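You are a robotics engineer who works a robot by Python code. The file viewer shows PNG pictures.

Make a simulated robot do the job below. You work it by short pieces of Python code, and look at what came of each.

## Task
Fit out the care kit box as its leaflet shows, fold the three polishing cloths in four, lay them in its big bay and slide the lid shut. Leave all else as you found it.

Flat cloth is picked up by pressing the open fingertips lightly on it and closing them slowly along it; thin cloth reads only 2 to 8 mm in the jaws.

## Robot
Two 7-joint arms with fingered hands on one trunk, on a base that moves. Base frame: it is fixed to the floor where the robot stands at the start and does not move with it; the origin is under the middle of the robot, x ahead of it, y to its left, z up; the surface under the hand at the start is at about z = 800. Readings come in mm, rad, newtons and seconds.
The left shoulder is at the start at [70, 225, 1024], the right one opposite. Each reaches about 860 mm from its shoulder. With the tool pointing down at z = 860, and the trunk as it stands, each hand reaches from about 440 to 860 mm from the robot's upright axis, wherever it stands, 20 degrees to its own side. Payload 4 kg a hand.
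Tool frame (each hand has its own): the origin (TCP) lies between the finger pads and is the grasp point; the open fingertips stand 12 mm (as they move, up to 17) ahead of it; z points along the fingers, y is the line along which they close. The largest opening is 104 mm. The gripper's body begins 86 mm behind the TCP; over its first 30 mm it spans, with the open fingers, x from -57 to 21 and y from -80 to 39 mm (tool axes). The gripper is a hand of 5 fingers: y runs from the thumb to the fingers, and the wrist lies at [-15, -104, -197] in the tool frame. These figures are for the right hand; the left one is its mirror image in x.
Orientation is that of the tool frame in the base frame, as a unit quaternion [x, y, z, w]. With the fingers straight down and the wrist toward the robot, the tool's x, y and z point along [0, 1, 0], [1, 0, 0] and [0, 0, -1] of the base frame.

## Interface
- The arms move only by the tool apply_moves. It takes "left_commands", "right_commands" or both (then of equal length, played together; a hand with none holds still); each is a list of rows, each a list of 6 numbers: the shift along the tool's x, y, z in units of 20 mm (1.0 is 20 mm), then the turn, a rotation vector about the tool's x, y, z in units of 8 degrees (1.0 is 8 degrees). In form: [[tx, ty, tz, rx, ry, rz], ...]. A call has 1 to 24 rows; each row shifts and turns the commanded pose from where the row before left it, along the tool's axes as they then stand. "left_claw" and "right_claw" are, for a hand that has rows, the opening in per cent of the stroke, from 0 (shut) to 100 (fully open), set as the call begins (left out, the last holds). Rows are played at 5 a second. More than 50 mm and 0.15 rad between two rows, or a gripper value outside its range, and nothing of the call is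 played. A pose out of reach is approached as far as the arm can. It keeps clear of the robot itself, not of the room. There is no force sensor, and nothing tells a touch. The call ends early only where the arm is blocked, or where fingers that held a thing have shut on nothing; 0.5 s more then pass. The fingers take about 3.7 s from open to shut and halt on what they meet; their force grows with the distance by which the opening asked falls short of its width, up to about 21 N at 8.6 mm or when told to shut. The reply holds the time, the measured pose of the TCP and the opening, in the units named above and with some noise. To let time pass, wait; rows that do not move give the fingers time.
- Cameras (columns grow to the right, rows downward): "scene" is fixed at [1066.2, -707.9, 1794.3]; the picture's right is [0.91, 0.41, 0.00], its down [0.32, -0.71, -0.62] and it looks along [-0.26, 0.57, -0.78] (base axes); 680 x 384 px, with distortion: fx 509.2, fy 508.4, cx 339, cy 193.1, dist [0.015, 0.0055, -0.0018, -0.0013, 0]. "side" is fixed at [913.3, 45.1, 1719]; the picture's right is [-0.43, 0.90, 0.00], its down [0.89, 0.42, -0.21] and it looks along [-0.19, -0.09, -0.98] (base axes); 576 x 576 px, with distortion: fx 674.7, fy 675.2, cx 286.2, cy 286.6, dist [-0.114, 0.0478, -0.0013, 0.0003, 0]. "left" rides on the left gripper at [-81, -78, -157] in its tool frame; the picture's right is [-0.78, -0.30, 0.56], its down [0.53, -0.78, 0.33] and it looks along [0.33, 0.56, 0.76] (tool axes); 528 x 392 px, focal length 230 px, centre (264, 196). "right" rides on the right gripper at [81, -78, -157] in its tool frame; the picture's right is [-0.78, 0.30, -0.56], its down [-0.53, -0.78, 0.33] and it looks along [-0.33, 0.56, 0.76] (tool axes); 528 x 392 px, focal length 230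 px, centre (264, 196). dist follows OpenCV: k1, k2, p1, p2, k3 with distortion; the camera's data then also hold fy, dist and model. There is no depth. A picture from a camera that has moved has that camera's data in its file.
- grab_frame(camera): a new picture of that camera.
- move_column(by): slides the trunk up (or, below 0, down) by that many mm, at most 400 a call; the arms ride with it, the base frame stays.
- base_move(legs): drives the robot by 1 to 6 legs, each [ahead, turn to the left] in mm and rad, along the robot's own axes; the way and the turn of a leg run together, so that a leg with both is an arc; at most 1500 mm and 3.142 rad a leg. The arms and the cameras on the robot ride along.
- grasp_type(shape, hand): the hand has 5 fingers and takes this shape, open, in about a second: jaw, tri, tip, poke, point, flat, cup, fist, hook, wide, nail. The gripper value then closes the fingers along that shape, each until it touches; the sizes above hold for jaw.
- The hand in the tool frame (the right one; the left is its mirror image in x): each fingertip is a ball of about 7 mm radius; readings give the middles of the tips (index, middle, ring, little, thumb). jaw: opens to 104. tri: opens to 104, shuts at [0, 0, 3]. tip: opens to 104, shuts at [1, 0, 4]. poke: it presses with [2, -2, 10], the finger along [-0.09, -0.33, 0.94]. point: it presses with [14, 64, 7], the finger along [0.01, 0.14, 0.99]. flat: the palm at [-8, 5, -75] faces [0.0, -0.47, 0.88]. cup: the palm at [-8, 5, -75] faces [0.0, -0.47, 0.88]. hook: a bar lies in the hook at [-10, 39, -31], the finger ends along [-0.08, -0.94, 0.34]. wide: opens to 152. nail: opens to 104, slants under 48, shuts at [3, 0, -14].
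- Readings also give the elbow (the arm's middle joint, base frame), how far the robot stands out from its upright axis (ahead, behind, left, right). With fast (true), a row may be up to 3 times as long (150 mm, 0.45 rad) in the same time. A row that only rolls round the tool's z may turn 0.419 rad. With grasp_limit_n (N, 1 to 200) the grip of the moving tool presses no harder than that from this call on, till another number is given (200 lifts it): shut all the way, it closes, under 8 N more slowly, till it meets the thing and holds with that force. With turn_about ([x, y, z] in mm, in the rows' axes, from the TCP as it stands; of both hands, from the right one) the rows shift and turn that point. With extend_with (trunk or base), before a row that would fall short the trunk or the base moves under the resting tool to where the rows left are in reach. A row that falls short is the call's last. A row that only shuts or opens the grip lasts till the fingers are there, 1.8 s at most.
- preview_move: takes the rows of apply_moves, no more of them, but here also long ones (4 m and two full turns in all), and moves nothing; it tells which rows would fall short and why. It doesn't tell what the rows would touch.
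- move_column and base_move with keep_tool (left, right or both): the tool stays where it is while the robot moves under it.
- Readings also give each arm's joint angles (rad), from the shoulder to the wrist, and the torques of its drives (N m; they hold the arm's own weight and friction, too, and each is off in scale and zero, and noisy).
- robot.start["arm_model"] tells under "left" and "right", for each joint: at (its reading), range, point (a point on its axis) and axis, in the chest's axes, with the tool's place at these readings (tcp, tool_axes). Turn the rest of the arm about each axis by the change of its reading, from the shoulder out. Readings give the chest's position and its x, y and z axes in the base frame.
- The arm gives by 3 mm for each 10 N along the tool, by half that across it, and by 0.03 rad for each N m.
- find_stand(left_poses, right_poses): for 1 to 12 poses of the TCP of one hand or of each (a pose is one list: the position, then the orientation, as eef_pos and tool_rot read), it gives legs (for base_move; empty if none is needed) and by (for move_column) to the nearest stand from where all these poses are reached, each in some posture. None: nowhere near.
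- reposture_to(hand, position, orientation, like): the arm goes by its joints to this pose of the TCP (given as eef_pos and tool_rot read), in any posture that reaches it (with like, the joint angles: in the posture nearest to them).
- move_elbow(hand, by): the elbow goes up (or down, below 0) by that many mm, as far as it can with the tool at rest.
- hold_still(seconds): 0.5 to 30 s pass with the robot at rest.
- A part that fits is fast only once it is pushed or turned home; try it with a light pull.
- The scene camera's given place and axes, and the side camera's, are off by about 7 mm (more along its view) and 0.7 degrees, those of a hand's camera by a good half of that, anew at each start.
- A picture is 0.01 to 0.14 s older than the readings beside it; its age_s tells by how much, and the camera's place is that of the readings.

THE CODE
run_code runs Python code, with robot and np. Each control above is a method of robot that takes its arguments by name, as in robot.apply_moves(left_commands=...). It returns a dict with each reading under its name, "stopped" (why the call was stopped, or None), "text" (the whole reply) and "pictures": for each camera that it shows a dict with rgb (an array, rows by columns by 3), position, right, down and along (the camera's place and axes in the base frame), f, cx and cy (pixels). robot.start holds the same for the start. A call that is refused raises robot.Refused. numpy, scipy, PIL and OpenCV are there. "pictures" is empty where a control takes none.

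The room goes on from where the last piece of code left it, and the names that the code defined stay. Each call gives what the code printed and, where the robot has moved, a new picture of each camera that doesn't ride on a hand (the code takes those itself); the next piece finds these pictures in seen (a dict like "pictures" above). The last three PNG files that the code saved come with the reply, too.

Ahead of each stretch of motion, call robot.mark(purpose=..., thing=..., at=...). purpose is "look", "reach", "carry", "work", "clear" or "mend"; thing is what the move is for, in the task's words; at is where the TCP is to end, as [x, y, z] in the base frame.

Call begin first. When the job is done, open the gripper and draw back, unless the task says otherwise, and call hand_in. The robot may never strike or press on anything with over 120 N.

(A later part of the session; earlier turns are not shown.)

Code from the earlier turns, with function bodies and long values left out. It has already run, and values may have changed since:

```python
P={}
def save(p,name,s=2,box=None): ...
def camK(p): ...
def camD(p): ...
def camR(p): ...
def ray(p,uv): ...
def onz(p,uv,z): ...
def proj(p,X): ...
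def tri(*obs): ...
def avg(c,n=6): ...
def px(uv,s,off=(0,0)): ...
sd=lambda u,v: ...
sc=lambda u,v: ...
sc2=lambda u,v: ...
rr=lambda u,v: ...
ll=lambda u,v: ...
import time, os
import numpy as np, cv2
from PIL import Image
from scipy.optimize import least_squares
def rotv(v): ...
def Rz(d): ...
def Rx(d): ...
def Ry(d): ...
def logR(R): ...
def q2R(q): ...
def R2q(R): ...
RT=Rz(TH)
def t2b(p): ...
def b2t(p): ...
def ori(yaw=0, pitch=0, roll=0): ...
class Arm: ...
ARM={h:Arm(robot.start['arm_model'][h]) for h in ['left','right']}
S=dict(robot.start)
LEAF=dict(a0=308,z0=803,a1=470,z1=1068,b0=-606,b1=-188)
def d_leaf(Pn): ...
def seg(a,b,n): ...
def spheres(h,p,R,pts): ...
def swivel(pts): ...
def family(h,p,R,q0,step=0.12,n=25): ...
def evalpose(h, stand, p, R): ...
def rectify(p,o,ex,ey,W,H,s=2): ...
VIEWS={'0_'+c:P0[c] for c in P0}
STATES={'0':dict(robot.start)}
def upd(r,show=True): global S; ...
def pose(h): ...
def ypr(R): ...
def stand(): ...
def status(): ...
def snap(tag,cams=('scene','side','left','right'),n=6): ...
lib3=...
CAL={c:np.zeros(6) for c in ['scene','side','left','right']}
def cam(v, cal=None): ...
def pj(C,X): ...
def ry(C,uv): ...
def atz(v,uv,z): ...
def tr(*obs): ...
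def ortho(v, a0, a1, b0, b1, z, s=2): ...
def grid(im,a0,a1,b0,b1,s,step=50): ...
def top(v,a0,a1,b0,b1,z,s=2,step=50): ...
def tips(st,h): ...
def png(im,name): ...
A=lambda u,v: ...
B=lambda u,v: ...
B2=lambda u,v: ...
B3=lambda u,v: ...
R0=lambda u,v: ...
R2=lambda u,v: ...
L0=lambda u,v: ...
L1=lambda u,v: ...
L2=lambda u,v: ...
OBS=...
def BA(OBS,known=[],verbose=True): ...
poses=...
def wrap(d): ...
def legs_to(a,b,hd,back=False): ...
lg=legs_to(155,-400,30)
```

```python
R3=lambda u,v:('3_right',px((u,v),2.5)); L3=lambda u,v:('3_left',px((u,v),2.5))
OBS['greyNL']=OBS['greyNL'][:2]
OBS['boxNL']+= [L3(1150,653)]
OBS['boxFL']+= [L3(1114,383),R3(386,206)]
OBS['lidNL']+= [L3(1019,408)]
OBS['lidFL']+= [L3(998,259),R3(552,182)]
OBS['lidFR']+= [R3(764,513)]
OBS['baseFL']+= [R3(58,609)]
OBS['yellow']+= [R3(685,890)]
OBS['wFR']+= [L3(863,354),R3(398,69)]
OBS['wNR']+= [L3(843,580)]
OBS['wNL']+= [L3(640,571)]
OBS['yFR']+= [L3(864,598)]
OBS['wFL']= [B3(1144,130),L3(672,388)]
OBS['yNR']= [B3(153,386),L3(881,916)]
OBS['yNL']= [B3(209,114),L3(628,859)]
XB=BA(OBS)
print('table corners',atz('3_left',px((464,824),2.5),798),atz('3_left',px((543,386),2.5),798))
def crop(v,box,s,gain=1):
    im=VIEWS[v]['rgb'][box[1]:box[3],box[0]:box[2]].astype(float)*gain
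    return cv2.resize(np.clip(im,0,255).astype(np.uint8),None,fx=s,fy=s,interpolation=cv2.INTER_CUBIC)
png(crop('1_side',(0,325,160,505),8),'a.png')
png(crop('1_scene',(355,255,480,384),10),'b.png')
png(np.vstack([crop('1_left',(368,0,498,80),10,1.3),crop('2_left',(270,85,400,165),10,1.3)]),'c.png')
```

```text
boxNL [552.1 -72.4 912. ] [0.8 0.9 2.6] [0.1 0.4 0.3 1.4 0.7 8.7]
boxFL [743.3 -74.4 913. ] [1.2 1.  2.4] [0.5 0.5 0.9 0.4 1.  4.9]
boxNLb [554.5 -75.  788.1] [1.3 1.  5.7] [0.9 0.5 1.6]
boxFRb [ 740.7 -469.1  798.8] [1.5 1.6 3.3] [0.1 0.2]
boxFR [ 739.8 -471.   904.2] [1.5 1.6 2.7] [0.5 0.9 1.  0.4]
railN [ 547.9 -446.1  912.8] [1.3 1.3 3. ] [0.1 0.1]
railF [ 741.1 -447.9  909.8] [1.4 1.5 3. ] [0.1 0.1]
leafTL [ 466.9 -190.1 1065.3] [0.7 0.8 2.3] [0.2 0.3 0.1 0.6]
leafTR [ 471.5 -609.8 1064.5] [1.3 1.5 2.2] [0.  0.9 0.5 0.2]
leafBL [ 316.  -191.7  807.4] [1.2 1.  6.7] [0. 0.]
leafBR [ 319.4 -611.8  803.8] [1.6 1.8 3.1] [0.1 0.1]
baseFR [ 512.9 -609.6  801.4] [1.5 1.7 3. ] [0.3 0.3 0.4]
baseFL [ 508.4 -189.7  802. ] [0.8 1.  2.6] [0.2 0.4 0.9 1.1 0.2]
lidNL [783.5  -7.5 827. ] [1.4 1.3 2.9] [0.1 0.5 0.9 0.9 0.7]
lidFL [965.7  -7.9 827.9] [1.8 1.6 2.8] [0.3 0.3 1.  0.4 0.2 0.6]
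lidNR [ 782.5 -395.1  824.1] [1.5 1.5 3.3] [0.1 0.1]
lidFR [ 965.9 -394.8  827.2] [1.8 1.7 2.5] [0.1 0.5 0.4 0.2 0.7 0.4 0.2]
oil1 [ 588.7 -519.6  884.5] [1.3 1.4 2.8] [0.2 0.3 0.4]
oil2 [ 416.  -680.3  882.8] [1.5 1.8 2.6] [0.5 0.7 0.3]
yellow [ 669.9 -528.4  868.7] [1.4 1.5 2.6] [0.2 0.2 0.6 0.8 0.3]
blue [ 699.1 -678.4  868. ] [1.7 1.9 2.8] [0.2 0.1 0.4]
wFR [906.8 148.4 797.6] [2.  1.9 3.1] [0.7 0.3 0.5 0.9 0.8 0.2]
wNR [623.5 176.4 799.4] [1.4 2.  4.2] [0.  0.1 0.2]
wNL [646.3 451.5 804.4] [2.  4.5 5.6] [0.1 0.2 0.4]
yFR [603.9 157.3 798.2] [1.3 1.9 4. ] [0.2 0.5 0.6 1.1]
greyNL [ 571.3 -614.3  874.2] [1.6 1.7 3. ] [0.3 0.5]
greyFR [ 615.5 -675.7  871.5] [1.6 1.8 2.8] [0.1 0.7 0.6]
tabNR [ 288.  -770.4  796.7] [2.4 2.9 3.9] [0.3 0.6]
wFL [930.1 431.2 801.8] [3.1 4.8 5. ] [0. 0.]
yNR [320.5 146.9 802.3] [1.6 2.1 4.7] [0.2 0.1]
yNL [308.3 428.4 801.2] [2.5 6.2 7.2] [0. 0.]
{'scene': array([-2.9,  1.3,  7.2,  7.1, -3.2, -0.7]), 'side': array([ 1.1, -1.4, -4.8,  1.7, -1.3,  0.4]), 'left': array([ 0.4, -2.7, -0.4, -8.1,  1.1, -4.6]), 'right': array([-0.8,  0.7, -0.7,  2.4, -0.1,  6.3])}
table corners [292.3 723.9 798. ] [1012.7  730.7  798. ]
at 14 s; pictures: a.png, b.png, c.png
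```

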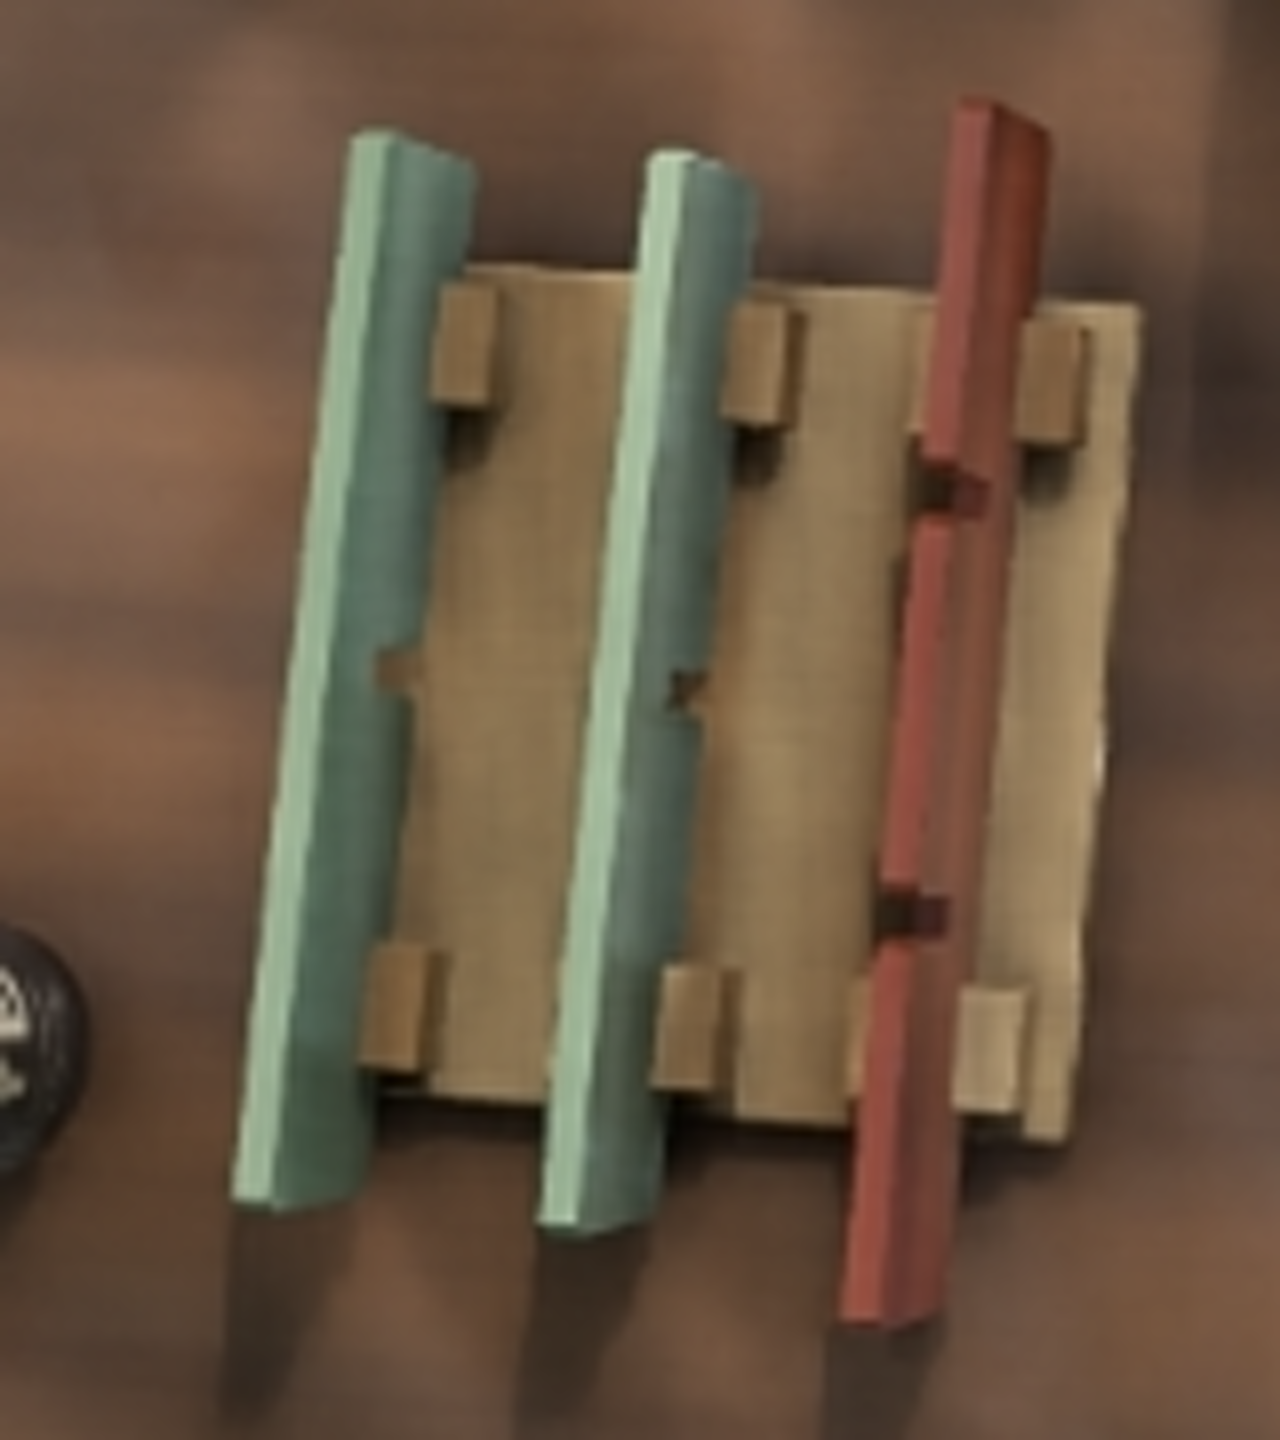

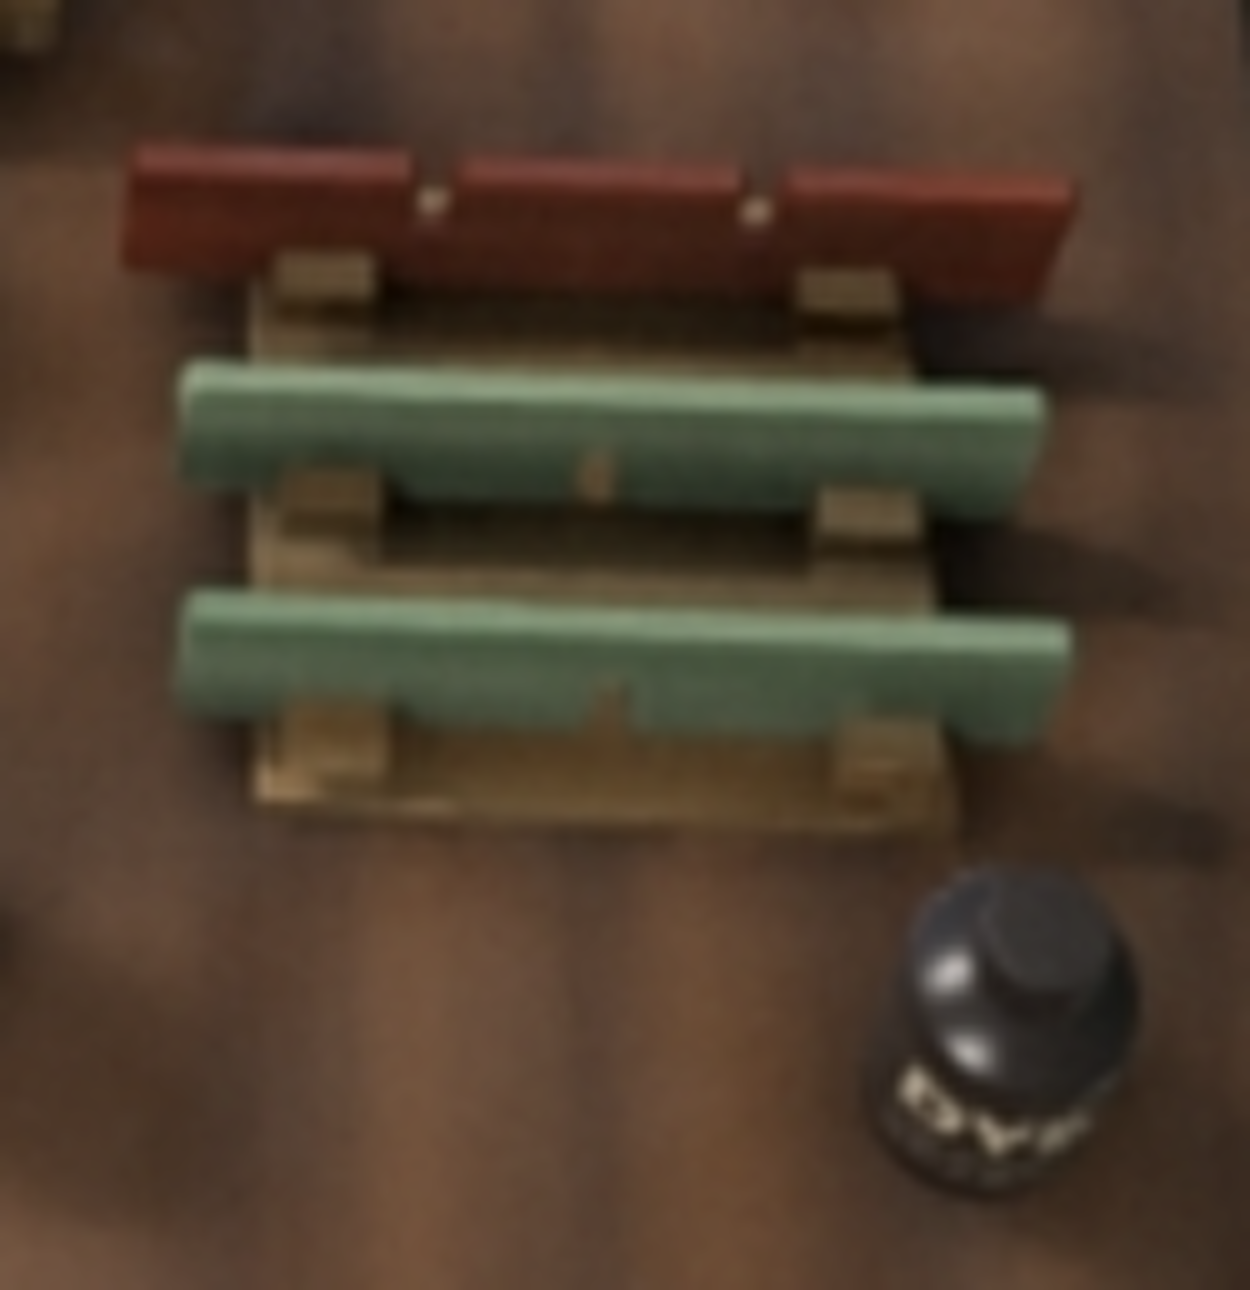

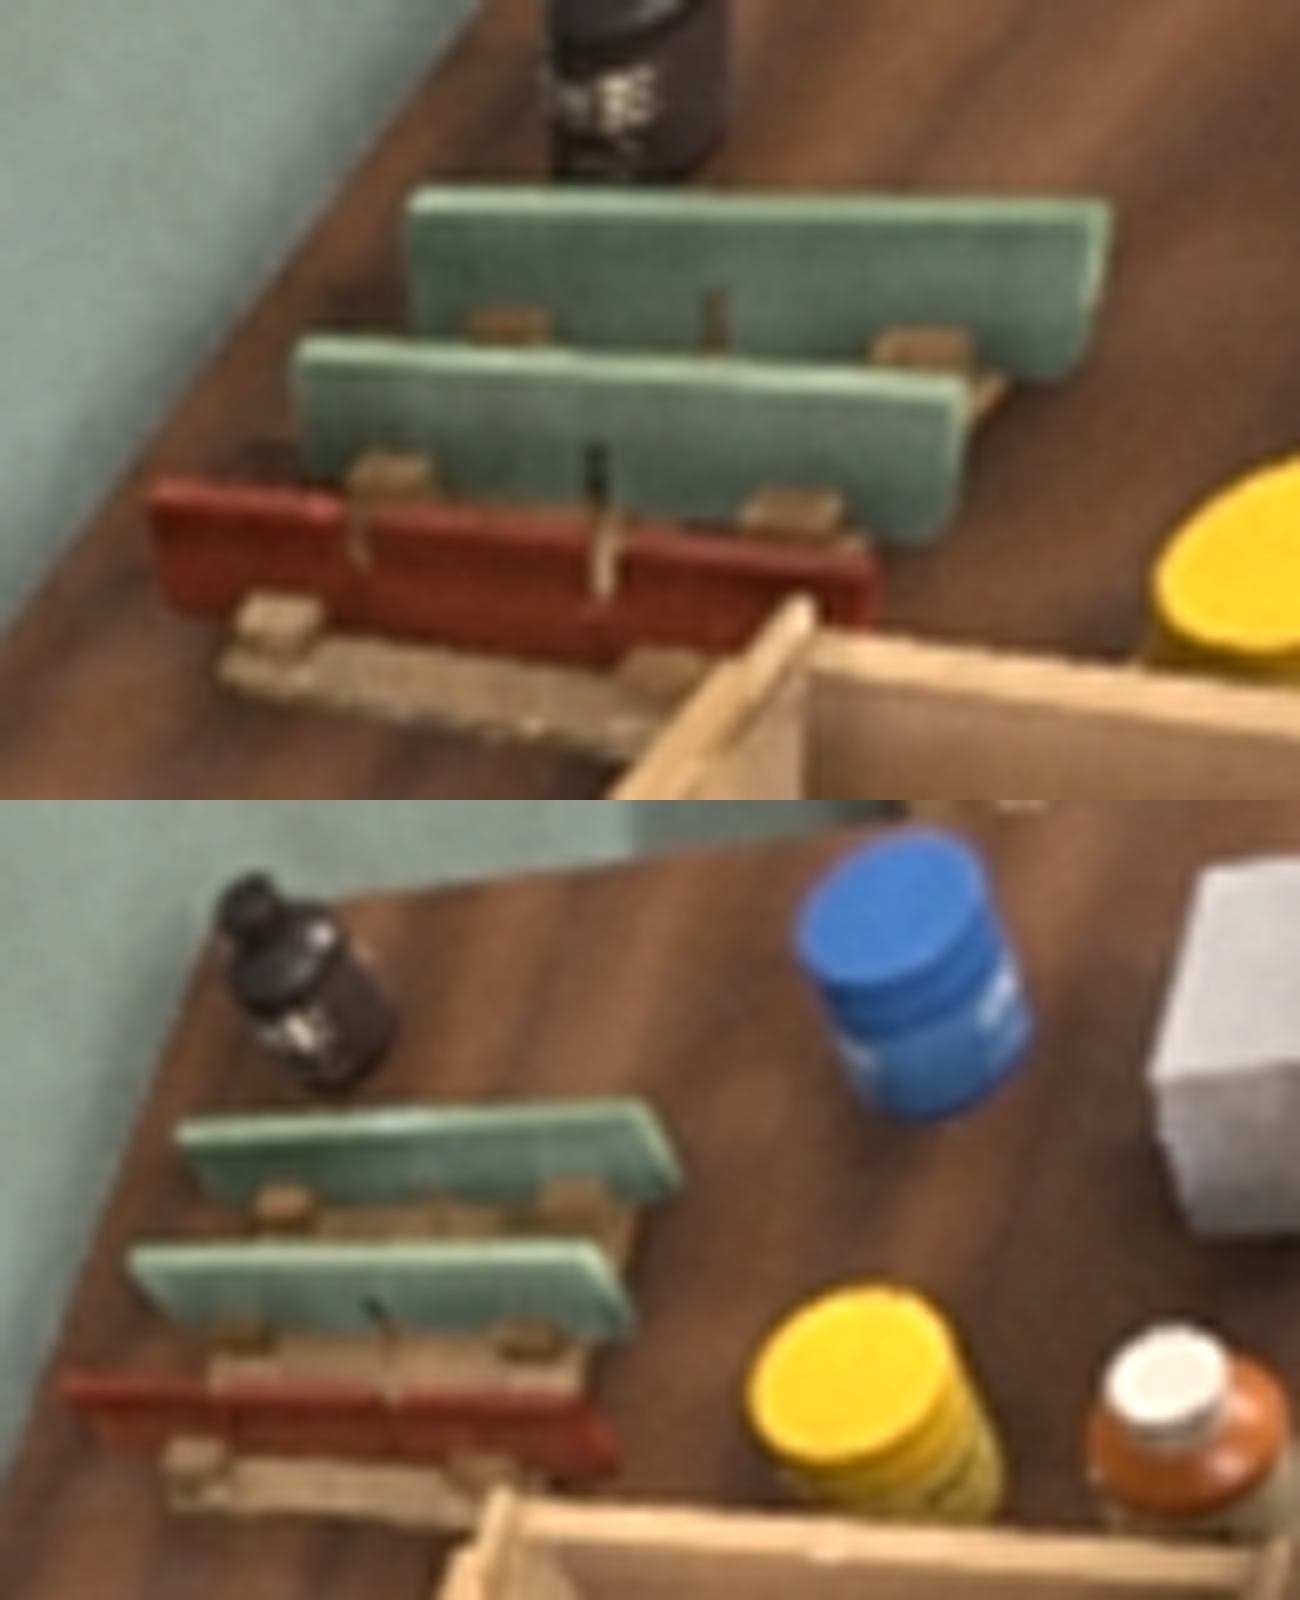

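```python
lib4=r'''
from scipy.ndimage import map_coordinates
def cub(name,o,R,lo,hi,use=True): return (name,np.array(o,float),R,np.array(lo,float),np.array(hi,float),use)
def m_box(M):
    o=[M['bx_a'],M['bx_b'],M['zt']];R=Rz(M['bx_yaw']);W=M['bx_W']/2;L=M['bx_L']/2;t=M['bx_t'];H=M['bx_H'];g0=M['bx_g0'];g1=M['bx_g1'];f=M['bx_f'];ts=M['bx_ts'];mw=M['bx_mw'];mt=M['bx_mt']/2
    c=[cub('floor',o,R,[-W,-L,0],[W,L,f]),cub('endL',o,R,[-W,L-t,0],[W,L,H]),cub('endR',o,R,[-W,-L,0],[W,-L+t,g0]),cub('mid',o,R,[-W,mw-mt,0],[W,mw+mt,M['bx_mh']])]
    for s in (1,-1):
        x=lambda u,v:(min(s*u,s*v),max(s*u,s*v))
        a=x(W-t,W);c.append(cub('wall',o,R,[a[0],-L,0],[a[1],L,g0]))
        a=x(W-ts,W);c.append(cub('strip',o,R,[a[0],-L,0],[a[1],L,g1]))
        a=x(W-M['bx_rw'],W);c.append(cub('rail',o,R,[a[0],-L+M['bx_rs'],g1],[a[1],L,H]))
    return c
def m_lid(M):
    o=[M['ld_a'],M['ld_b'],M['ld_z']];R=Rz(M['ld_yaw'])@Rx(M['ld_rx'])@Ry(M['ld_ry']);W=M['ld_W']/2;L=M['ld_L']/2
    return [cub('lid',o,R,[-W,-L,-M['ld_t']],[W,L,0]),cub('handle',o,R,[-M['ld_hw']/2,L-M['ld_h0']-M['ld_ht'],0],[M['ld_hw']/2,L-M['ld_h0'],M['ld_hh']])]
def m_div(M,k):
    o=[M[k+'_a'],M[k+'_b'],M[k+'_z']];R=Rz(M[k+'_yaw'])@Ry(M[k+'_ry'])@Rx(M[k+'_rx']);L=(M['red_L'] if k=='red' else M['g_L'])/2;t=M['dv_t']/2
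    return [cub(k,o,R,[-L,-t,-M['dv_H']],[L,t,0])]
def m_leaf(M):
    R=Rz(M['lf_yaw']);o=np.array([M['lf_a'],M['lf_b'],M['zt']]);W=M['lf_W']/2
    return [cub('lfbase',o,R,[0,-W,0],[M['lf_D'],W,2]),cub('leaf',o,R@Ry(M['lf_tilt']),[-1,-W,0],[1,W,M['lf_H']])]
def model(M,parts):
    c=[]
    for p in parts:
        if p=='box': c+=m_box(M)
        elif p=='lid': c+=m_lid(M)
        elif p=='leaf': c+=m_leaf(M)
        elif p in('red','g1','g2'): c+=m_div(M,p)
        elif p=='grey': c.append(cub('grey',[M['gr_a'],M['gr_b'],M['gr_z']],Rz(M['gr_yaw']),[-M['gr_W']/2,-M['gr_L']/2,-M['gr_H']],[M['gr_W']/2,M['gr_L']/2,0]))
    return c
def cast(cs,o,D):
    best=np.full(len(D),1e9);N=np.zeros((len(D),3))
    for nm,c,R,lo,hi,use in cs:
        ol=(o-c)@R;Dl=D@R;Dl=np.where(np.abs(Dl)<1e-9,1e-9,Dl)
        t1=(lo-ol)/Dl;t2=(hi-ol)/Dl;tn=np.minimum(t1,t2);tf=np.maximum(t1,t2);k=tn.argmax(1);a=tn.max(1);b=tf.min(1)
        hit=(a<b)&(a>0)&(a<best);best=np.where(hit,a,best);N[hit]=R.T[k[hit]]
    return best,N
EDG=[(np.array(a,float),np.array(b,float)) for a,b in [((0,i,j),(1,i,j)) for i in(0,1) for j in(0,1)]+[((i,0,j),(i,1,j)) for i in(0,1) for j in(0,1)]+[((i,j,0),(i,j,1)) for i in(0,1) for j in(0,1)]]
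def pts_of(cs,ci,F):
    o=np.array([c[1] for c in cs])[ci];R=np.array([c[2] for c in cs])[ci];lo=np.array([c[3] for c in cs])[ci];hi=np.array([c[4] for c in cs])[ci]
    return o+np.einsum('nij,nj->ni',R,lo+F*(hi-lo))
MASK={}
def samples(v,cs,step=5,sep=2.2):
    C=cam(v);ci=[];F=[];F2=[]
    for i,c in enumerate(cs):
        if not c[5]: continue
        for a,b in EDG:
            L=np.linalg.norm((b-a)*(c[4]-c[3]));n=int(L/step)
            if L<4: continue
            n=max(n,1)
            for t in (np.arange(n)+.5)/n: ci.append(i);F.append(a+t*(b-a));F2.append(a+(t+0.5/L)*(b-a))
    ci=np.array(ci);F=np.array(F);X=pts_of(cs,ci,F);X2=pts_of(cs,ci,np.array(F2))
    uv=pj(C,X);tg=pj(C,X2)-uv;tl=np.linalg.norm(tg,axis=1);tg/=tl[:,None]+1e-9;nr=np.c_[-tg[:,1],tg[:,0]]
    H,W=C['rgb'].shape[:2];dep=(X-C['o'])@C['R'][2]
    ok=(dep>30)&(uv[:,0]>4)&(uv[:,0]<W-5)&(uv[:,1]>4)&(uv[:,1]<H-5)&(tl>0.25*0.5*C['K'][0,0]/np.maximum(dep,1))
    ci,F,X,uv,tg,nr=[x[ok] for x in (ci,F,X,uv,tg,nr)]
    if len(ci)==0: return None
    D=X-C['o'];d=np.linalg.norm(D,axis=1);t,_=cast(cs,C['o'],D/d[:,None]);ok=t>d-0.4
    def hit(off):
        x=cv2.undistortPoints((uv+nr*off)[:,None],C['K'],C['D'])[:,0];Dd=np.c_[x,np.ones(len(x))]@C['R'];Dd/=np.linalg.norm(Dd,axis=1)[:,None]
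        t,N=cast(cs,C['o'],Dd);Pn=C['o']+Dd*t[:,None];return np.where(t>1e8,-1e5,np.abs((Pn*N).sum(1))),N
    same=lambda A,B:(np.abs(A[0]-B[0])<0.3)&(np.abs(A[1]-B[1]).sum(1)<0.01)
    p1,m1,p2,m2=hit(0.1),hit(-0.1),hit(sep),hit(-sep)
    ok&=~same(p1,m1)&same(p1,p2)&same(m1,m2)
    mk=MASK.get(v,MASK.get(v.split('_')[-1]))
    if mk is not None: ok&=~mk[uv[:,1].round().astype(int),uv[:,0].round().astype(int)]
    ci,F,uv,tg,nr=[x[ok] for x in (ci,F,uv,tg,nr)]
    if len(ci)==0: return None
    _,u=np.unique((uv*1.0).round().astype(int),axis=0,return_index=True)
    return [x[u] for x in (ci,F,uv,tg,nr)]
def detect(v,uv,tg,nr,rad=2.5,thr=4):
    im=VIEWS[v]['rgb'].astype(float);s=np.arange(-rad-1,rad+1.01,0.125);pr=0
    for k in (-1.5,-.5,.5,1.5):
        Q=uv[:,None]+nr[:,None]*s[None,:,None]+tg[:,None]*k
        pr=pr+np.stack([map_coordinates(im[...,c],[Q[...,1],Q[...,0]],order=1,mode='nearest') for c in range(3)],-1)/4
    g=np.linalg.norm(pr[:,8:]-pr[:,:-8],axis=2);sc=s[4:-4]
    from scipy.ndimage import gaussian_filter1d
    g=gaussian_filter1d(g,3,axis=1)
    pk=np.zeros_like(g);pk[:,1:-1]=np.where((g[:,1:-1]>=g[:,2:])&(g[:,1:-1]>g[:,:-2]),g[:,1:-1],0)
    k=(pk*np.exp(-sc**2/(2*(rad*0.6)**2))).argmax(1);st=pk[np.arange(len(k)),k]
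    return sc[k],st>thr,st
SIG=np.array([[4,4,7,7,7,7],[4,4,7,7,7,7],[2.5,2.5,3.5,4,4,4],[2.5,2.5,3.5,4,4,4]],float)
def efit(M,vp,free,cams=(),rads=(3,2,1.5),extra=None,prior={},sep=2.2,show=True,step=5):
    M=dict(M);M0=dict(M)
    for rad in rads:
        data=[]
        for v,parts in vp.items():
            cs=model(M,parts);sm=samples(v,cs,step,sep)
            if sm is None: continue
            ci,F,uv,tg,nr=sm;off,ok,st=detect(v,uv,tg,nr,rad)
            data.append((v,parts,ci[ok],F[ok],(uv+nr*off[:,None])[ok],nr[ok],np.clip(st[ok]/25,0.3,1)))
        def f(x,split=False):
            Mx=dict(M);Mx.update(zip(free,x));cal=dict(CAL)
            for i,c in enumerate(cams): cal[c]=x[len(free)+6*i:len(free)+6*i+6]
            mc={};r=[]
            for v,parts,ci,F,tgt,nr,w in data:
                key=tuple(parts)
                if key not in mc: mc[key]=model(Mx,parts)
                r.append(((pj(cam(v,cal),pts_of(mc[key],ci,F))-tgt)*nr).sum(1)*(1 if split else w/0.5))
            if split: return r
            for c in cams: r.append(cal[c]/SIG[list(CAL).index(c)]*2)
            r.append(np.array([(Mx[k]-(prior[k][0] if k in prior else M0[k]))/(prior[k][1] if k in prior else 10) for k in free]))
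            if extra: r.append(extra(Mx,cal))
            return np.concatenate(r)
        x0=np.r_[[M[k] for k in free],np.concatenate([CAL[c] for c in cams]) if cams else []]
        s=least_squares(f,x0,loss='soft_l1',f_scale=0.7,max_nfev=15,diff_step=None)
        M.update(zip(free,s.x))
        for i,c in enumerate(cams): CAL[c]=s.x[len(free)+6*i:len(free)+6*i+6]
    if show:
        sd=np.sqrt(np.diag(np.linalg.pinv(s.jac.T@s.jac)))
        print(', '.join('%s %.2f(%.2f)'%(k,M[k],sd[i]) for i,k in enumerate(free)))
        print({d[0]:(len(r),round(float(np.median(np.abs(r))),2)) for d,r in zip(data,f(s.x,True)) if len(r)})
        if cams: print({c:CAL[c] for c in cams})
    return M
def crop(v,box,s,gain=1):
    im=VIEWS[v]['rgb'][box[1]:box[3],box[0]:box[2]].astype(float)*gain
    return cv2.resize(np.clip(im,0,255).astype(np.uint8),None,fx=s,fy=s,interpolation=cv2.INTER_CUBIC)
def overlay(v,M,parts,box=None,s=3,gain=1,pts=None,step=2.5):
    H,W=VIEWS[v]['rgb'].shape[:2];box=box or (0,0,W,H);im=crop(v,box,s,gain).copy()
    sm=samples(v,model(M,parts),step,0.15) if parts else None
    if sm is not None:
        for u in sm[2]: cv2.circle(im,tuple(int(round(x*16)) for x in (u-box[:2]+.5)*s-.5),14,(0,255,255),-1,cv2.LINE_AA,4)
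    if pts is not None:
        for u in pj(cam(v),pts): cv2.drawMarker(im,tuple(int(round(x)) for x in (u-box[:2]+.5)*s-.5),(255,0,255),cv2.MARKER_CROSS,9,1)
    return im
'''
open('lib4.py','w').write(lib4); exec(lib4)
OBS['boxNL']=OBS['boxNL'][:-1]; OBS['boxFL']=OBS['boxFL'][:-1]
XB=BA(OBS,verbose=False)
mk=np.zeros((392,528),np.uint8)
cv2.fillPoly(mk,[np.int32(np.array([(660,440),(730,395),(830,360),(950,400),(1100,530),(1200,600),(1320,580),(1320,980),(1010,980),(1010,880),(870,695),(730,765),(600,825),(548,800),(560,740),(680,640),(720,570),(790,535),(690,505)])/2.5)],1)
MASK['right']=mk>0
mk=np.zeros((392,528),np.uint8)
cv2.fillPoly(mk,[np.int32(np.array([(665,470),(600,418),(490,392),(370,440),(120,655),(0,650),(0,980),(310,980),(320,910),(450,735),(580,790),(720,855),(775,830),(760,770),(650,690),(600,600),(540,560),(630,525)])/2.5)],1)
MASK['left']=mk>0
C8=lambda u,v:('1_side',px((u,v),8,(0,325))); D10=lambda u,v:('1_scene',px((u,v),10,(355,255)))
for k,o in {'redN':[C8(977,100),D10(133,157)],'redF':[C8(861,1322),D10(1076,188)],'g1N':[C8(671,151),D10(182,372)],'g1F':[C8(558,1226),D10(1046,402)],'g2N':[C8(374,133),D10(183,602)],'g2F':[C8(253,1202),D10(1071,634)],'dye':[D10(1045,930),('2_left',px((248,95),10,(270,85)))]}.items(): print(k,tr(*o))
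M=dict(zt=799,bx_a=646,bx_b=-272,bx_yaw=-0.6,bx_W=192,bx_L=397,bx_t=10,bx_H=113,bx_g0=98,bx_g1=106,bx_f=8,bx_ts=4,bx_mw=12,bx_mt=6,bx_mh=96,bx_rw=10,bx_rs=24,
 ld_a=874.3,ld_b=-201,ld_z=826,ld_yaw=0,ld_rx=0,ld_ry=0,ld_W=182,ld_L=387,ld_t=5,ld_hw=100,ld_h0=2,ld_ht=14,ld_hh=15,
 lf_a=317,lf_b=-401,lf_yaw=0.6,lf_W=420,lf_D=193,lf_tilt=30,lf_H=306,
 gr_a=595,gr_b=-644,gr_z=872,gr_yaw=-2,gr_W=42,gr_L=62,gr_H=73,red_L=193,g_L=170,dv_t=6,dv_H=45)
for k,(a,b) in dict(red=(853,-526),g1=(853,-576),g2=(853,-626)).items(): M.update({k+'_a':a,k+'_b':b,k+'_z':852,k+'_yaw':0,k+'_rx':0,k+'_ry':0})
ALL=['box','lid','leaf','red','g1','g2','grey']
png(overlay('1_side',M,ALL,s=2.6),'a.png'); png(overlay('3_right',M,ALL,s=2.8,gain=1.5),'b.png')
```

```text
{'scene': array([-1.6,  2. ,  5.8,  7.1, -3.1, -1.1]), 'side': array([ 1.1, -0.3, -5.4,  1.9, -0.9,  0. ]), 'left': array([-0.3, -3.3,  0.2, -7.9,  0.9, -5.4]), 'right': array([-1.1,  0.2, -0.3,  2.7, -0.9,  6.9])}
redN (array([ 756.6, -528. ,  851.7]), [0.1, 0.1])
redF (array([ 952.3, -529.9,  852.7]), [0.6, 0.6])
g1N (array([ 767. , -577.9,  852.1]), [0.6, 0.6])
g1F (array([ 940.3, -579.7,  853.3]), [0.4, 0.4])
g2N (array([ 766.6, -628. ,  852.2]), [0.6, 0.6])
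g2F (array([ 939.7, -629.7,  853.1]), [0.2, 0.2])
dye (array([ 921. , -701.4,  882.4]), [0.0, 0.0])
at 14 s; pictures: a.png, b.png
```

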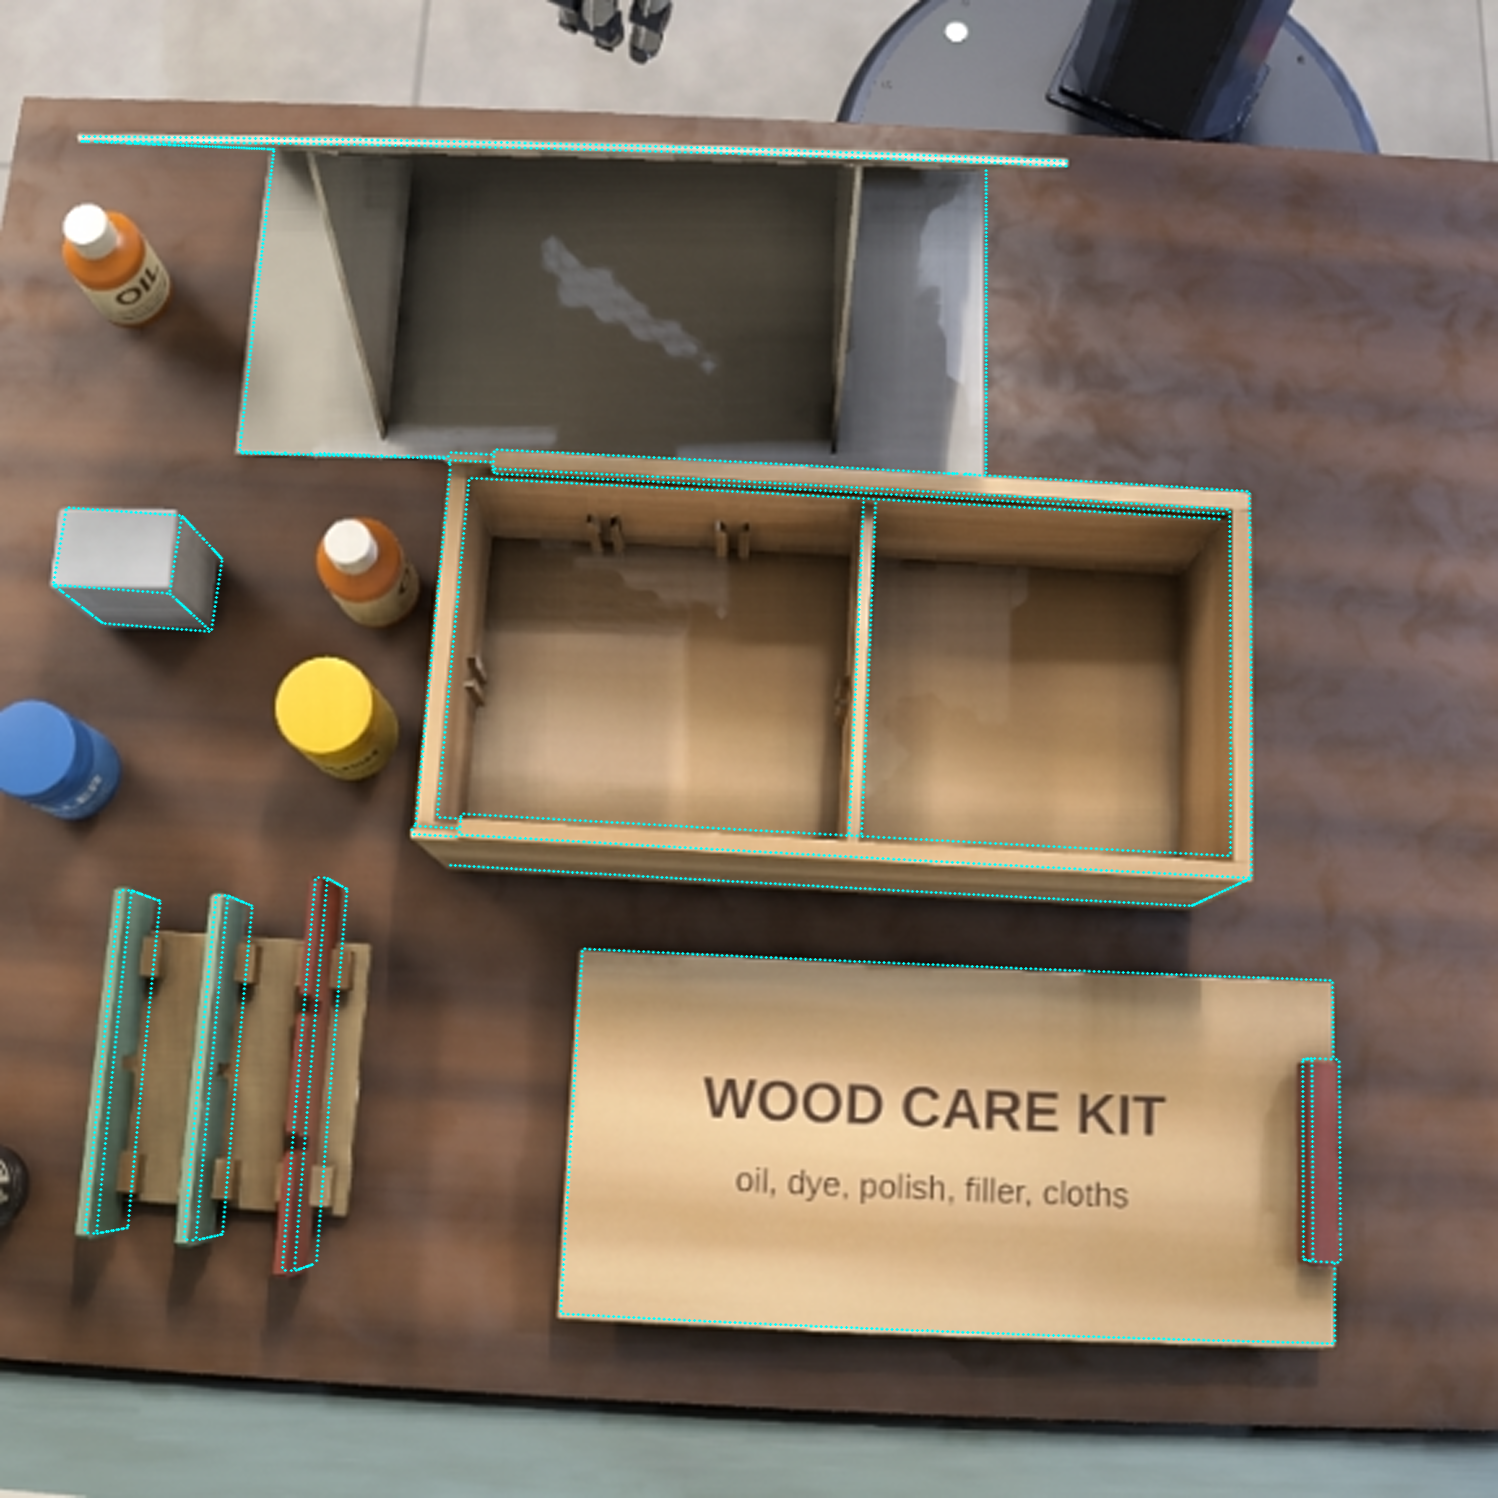

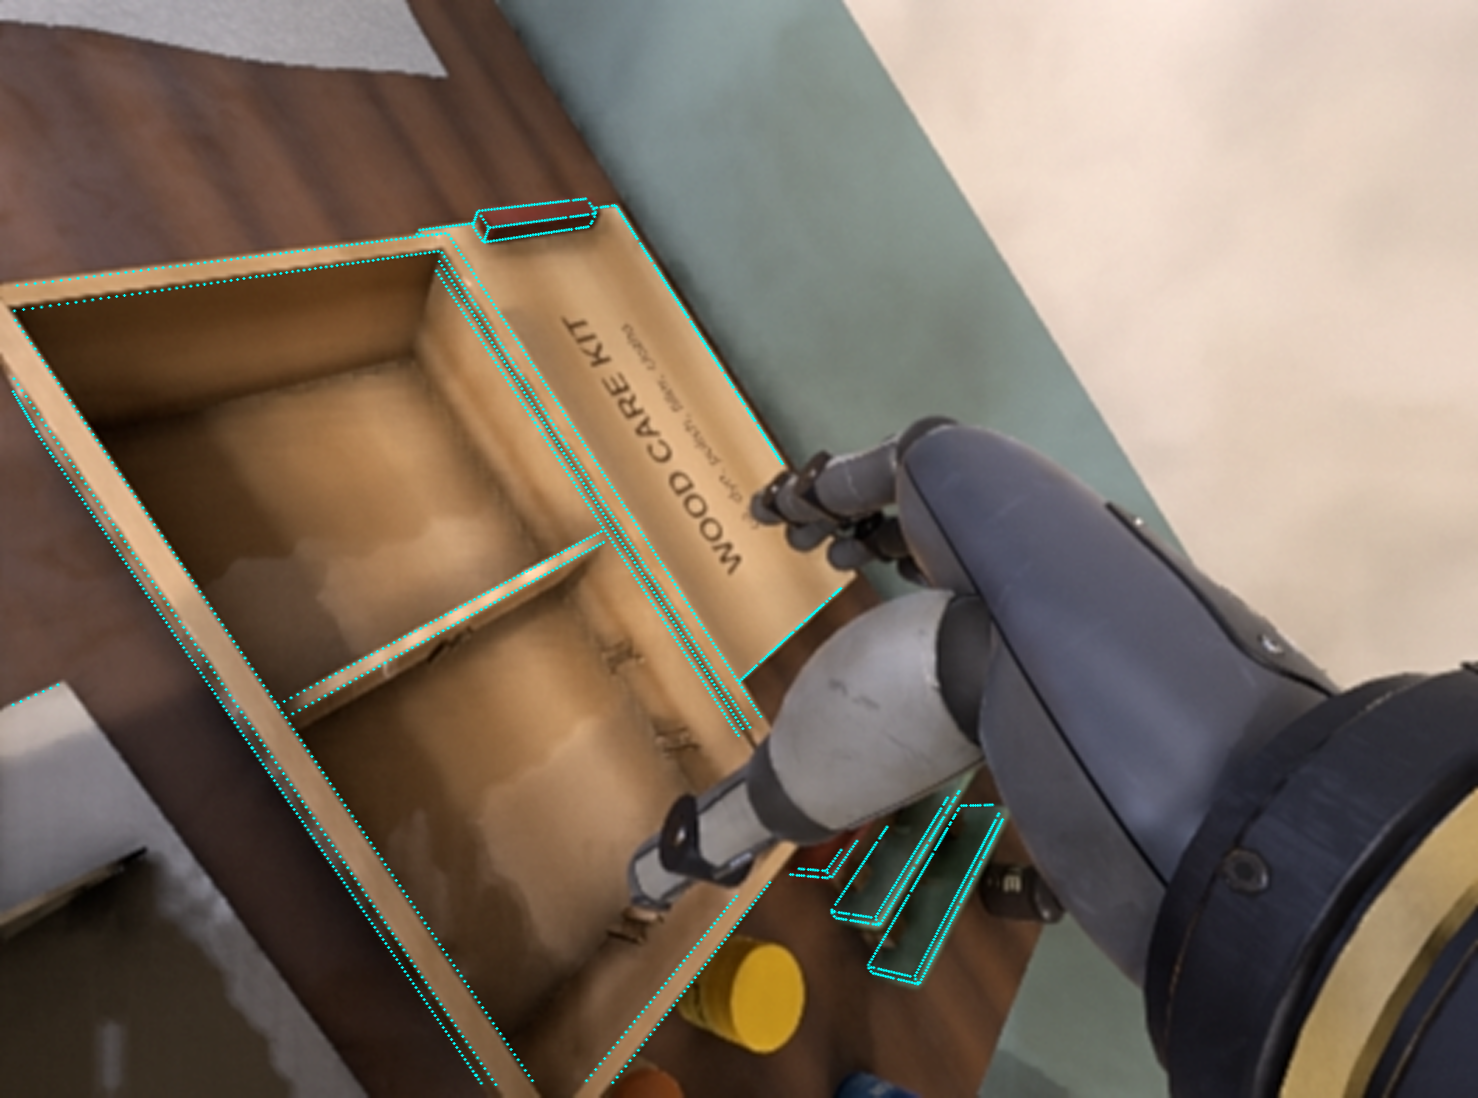

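```python
for k,(a,b) in dict(red=(854.4,-529),g1=(853.6,-578.8),g2=(853.2,-628.8)).items(): M.update({k+'_a':a,k+'_b':b,k+'_z':852.5,k+'_yaw':-0.55})
M.update(red_L=195,g_L=172)
vp={v:ALL for v in ['1_side','1_scene','0_left','1_left','2_left','3_left','0_right','2_right','3_right']}
free=[k for k in M if not (k[-3:] in('_rx','_ry') and k[:2]!='ld') and k not in('bx_f','ld_t')]
t0=time.time()
M=efit(M,vp,free,cams=('scene','side','left','right'),rads=(3,2,1.5),step=7)
print(time.time()-t0)
fr=np.vstack([tips(STATES['3'],'right'),tips(STATES['2'],'left'),tips(STATES['2'],'right')])
png(np.hstack([overlay('3_side',M,[],(200,190,340,300),5,pts=fr[:5]),overlay('2_side',M,[],(360,0,500,110),5,pts=fr[5:10])]),'a.png')
png(np.hstack([overlay('2_scene',M,[],(0,110,110,220),6,pts=fr[10:]),overlay('3_right',M,[],(200,140,360,360),3,pts=fr[:5],gain=1.5)]),'b.png')
png(overlay('1_side',M,ALL,(140,160,360,350),6),'c.png')
```

```text
zt 802.30(1.33), bx_a 646.99(0.18), bx_b -272.33(0.24), bx_yaw -0.72(0.03), bx_W 193.55(0.14), bx_L 397.13(0.23), bx_t 9.15(0.07), bx_H 110.49(0.32), bx_g0 96.01(0.37), bx_g1 102.50(0.86), bx_ts 4.25(0.39), bx_mw 11.21(0.09), bx_mt 5.88(0.15), bx_mh 92.81(0.47), bx_rw 9.32(0.05), bx_rs 23.07(0.34), ld_a 875.42(0.28), ld_b -202.67(0.35), ld_z 828.43(1.31), ld_yaw -0.13(0.05), ld_rx 0.06(0.06), ld_ry 0.02(0.15), ld_W 182.86(0.17), ld_L 387.52(0.31), ld_hw 98.96(0.53), ld_h0 4.21(0.33), ld_ht 15.14(0.27), ld_hh 18.66(0.39), lf_a 318.55(0.27), lf_b -402.28(0.24), lf_yaw 0.54(0.04), lf_W 420.22(0.30), lf_D 192.54(0.21), lf_tilt 29.66(0.06), lf_H 302.65(0.38), gr_a 593.99(0.35), gr_b -645.04(0.41), gr_z 874.85(1.34), gr_yaw 1.52(0.30), gr_W 42.98(0.24), gr_L 62.50(0.31), gr_H 73.52(0.72), red_L 196.30(0.47), g_L 173.45(0.35), dv_t 6.24(0.10), dv_H 44.74(0.32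), red_a 853.60(0.42), red_b -529.37(0.44), red_z 853.69(1.32), red_yaw -0.52(0.09), g1_a 853.06(0.43), g1_b -579.06(0.46), g1_z 853.92(1.31), g1_yaw -0.53(0.09), g2_a 852.62(0.46), g2_b -629.08(0.48), g2_z 853.95(1.31), g2_yaw -0.54(0.09)
{'1_side': (1042, 0.13), '1_scene': (845, 0.12), '0_left': (442, 0.14), '1_left': (549, 0.17), '2_left': (675, 0.14), '3_left': (221, 0.13), '0_right': (289, 0.14), '2_right': (100, 0.26), '3_right': (609, 0.13)}
{'scene': array([-3.5,  1.9,  9.6,  7. , -4.8, -1.4]), 'side': array([-2.3,  2.9, -5.3, -2.3, -4.3, -1.2]), 'left': array([ 0.6, -3.9, -0.6, -9.1,  0.4, -5.5]), 'right': array([-0.1,  2.2, -0.9, -0.2, -1.2,  6.3])}
3.9659371376037598
at 14 s; pictures: a.png, b.png, c.png
```

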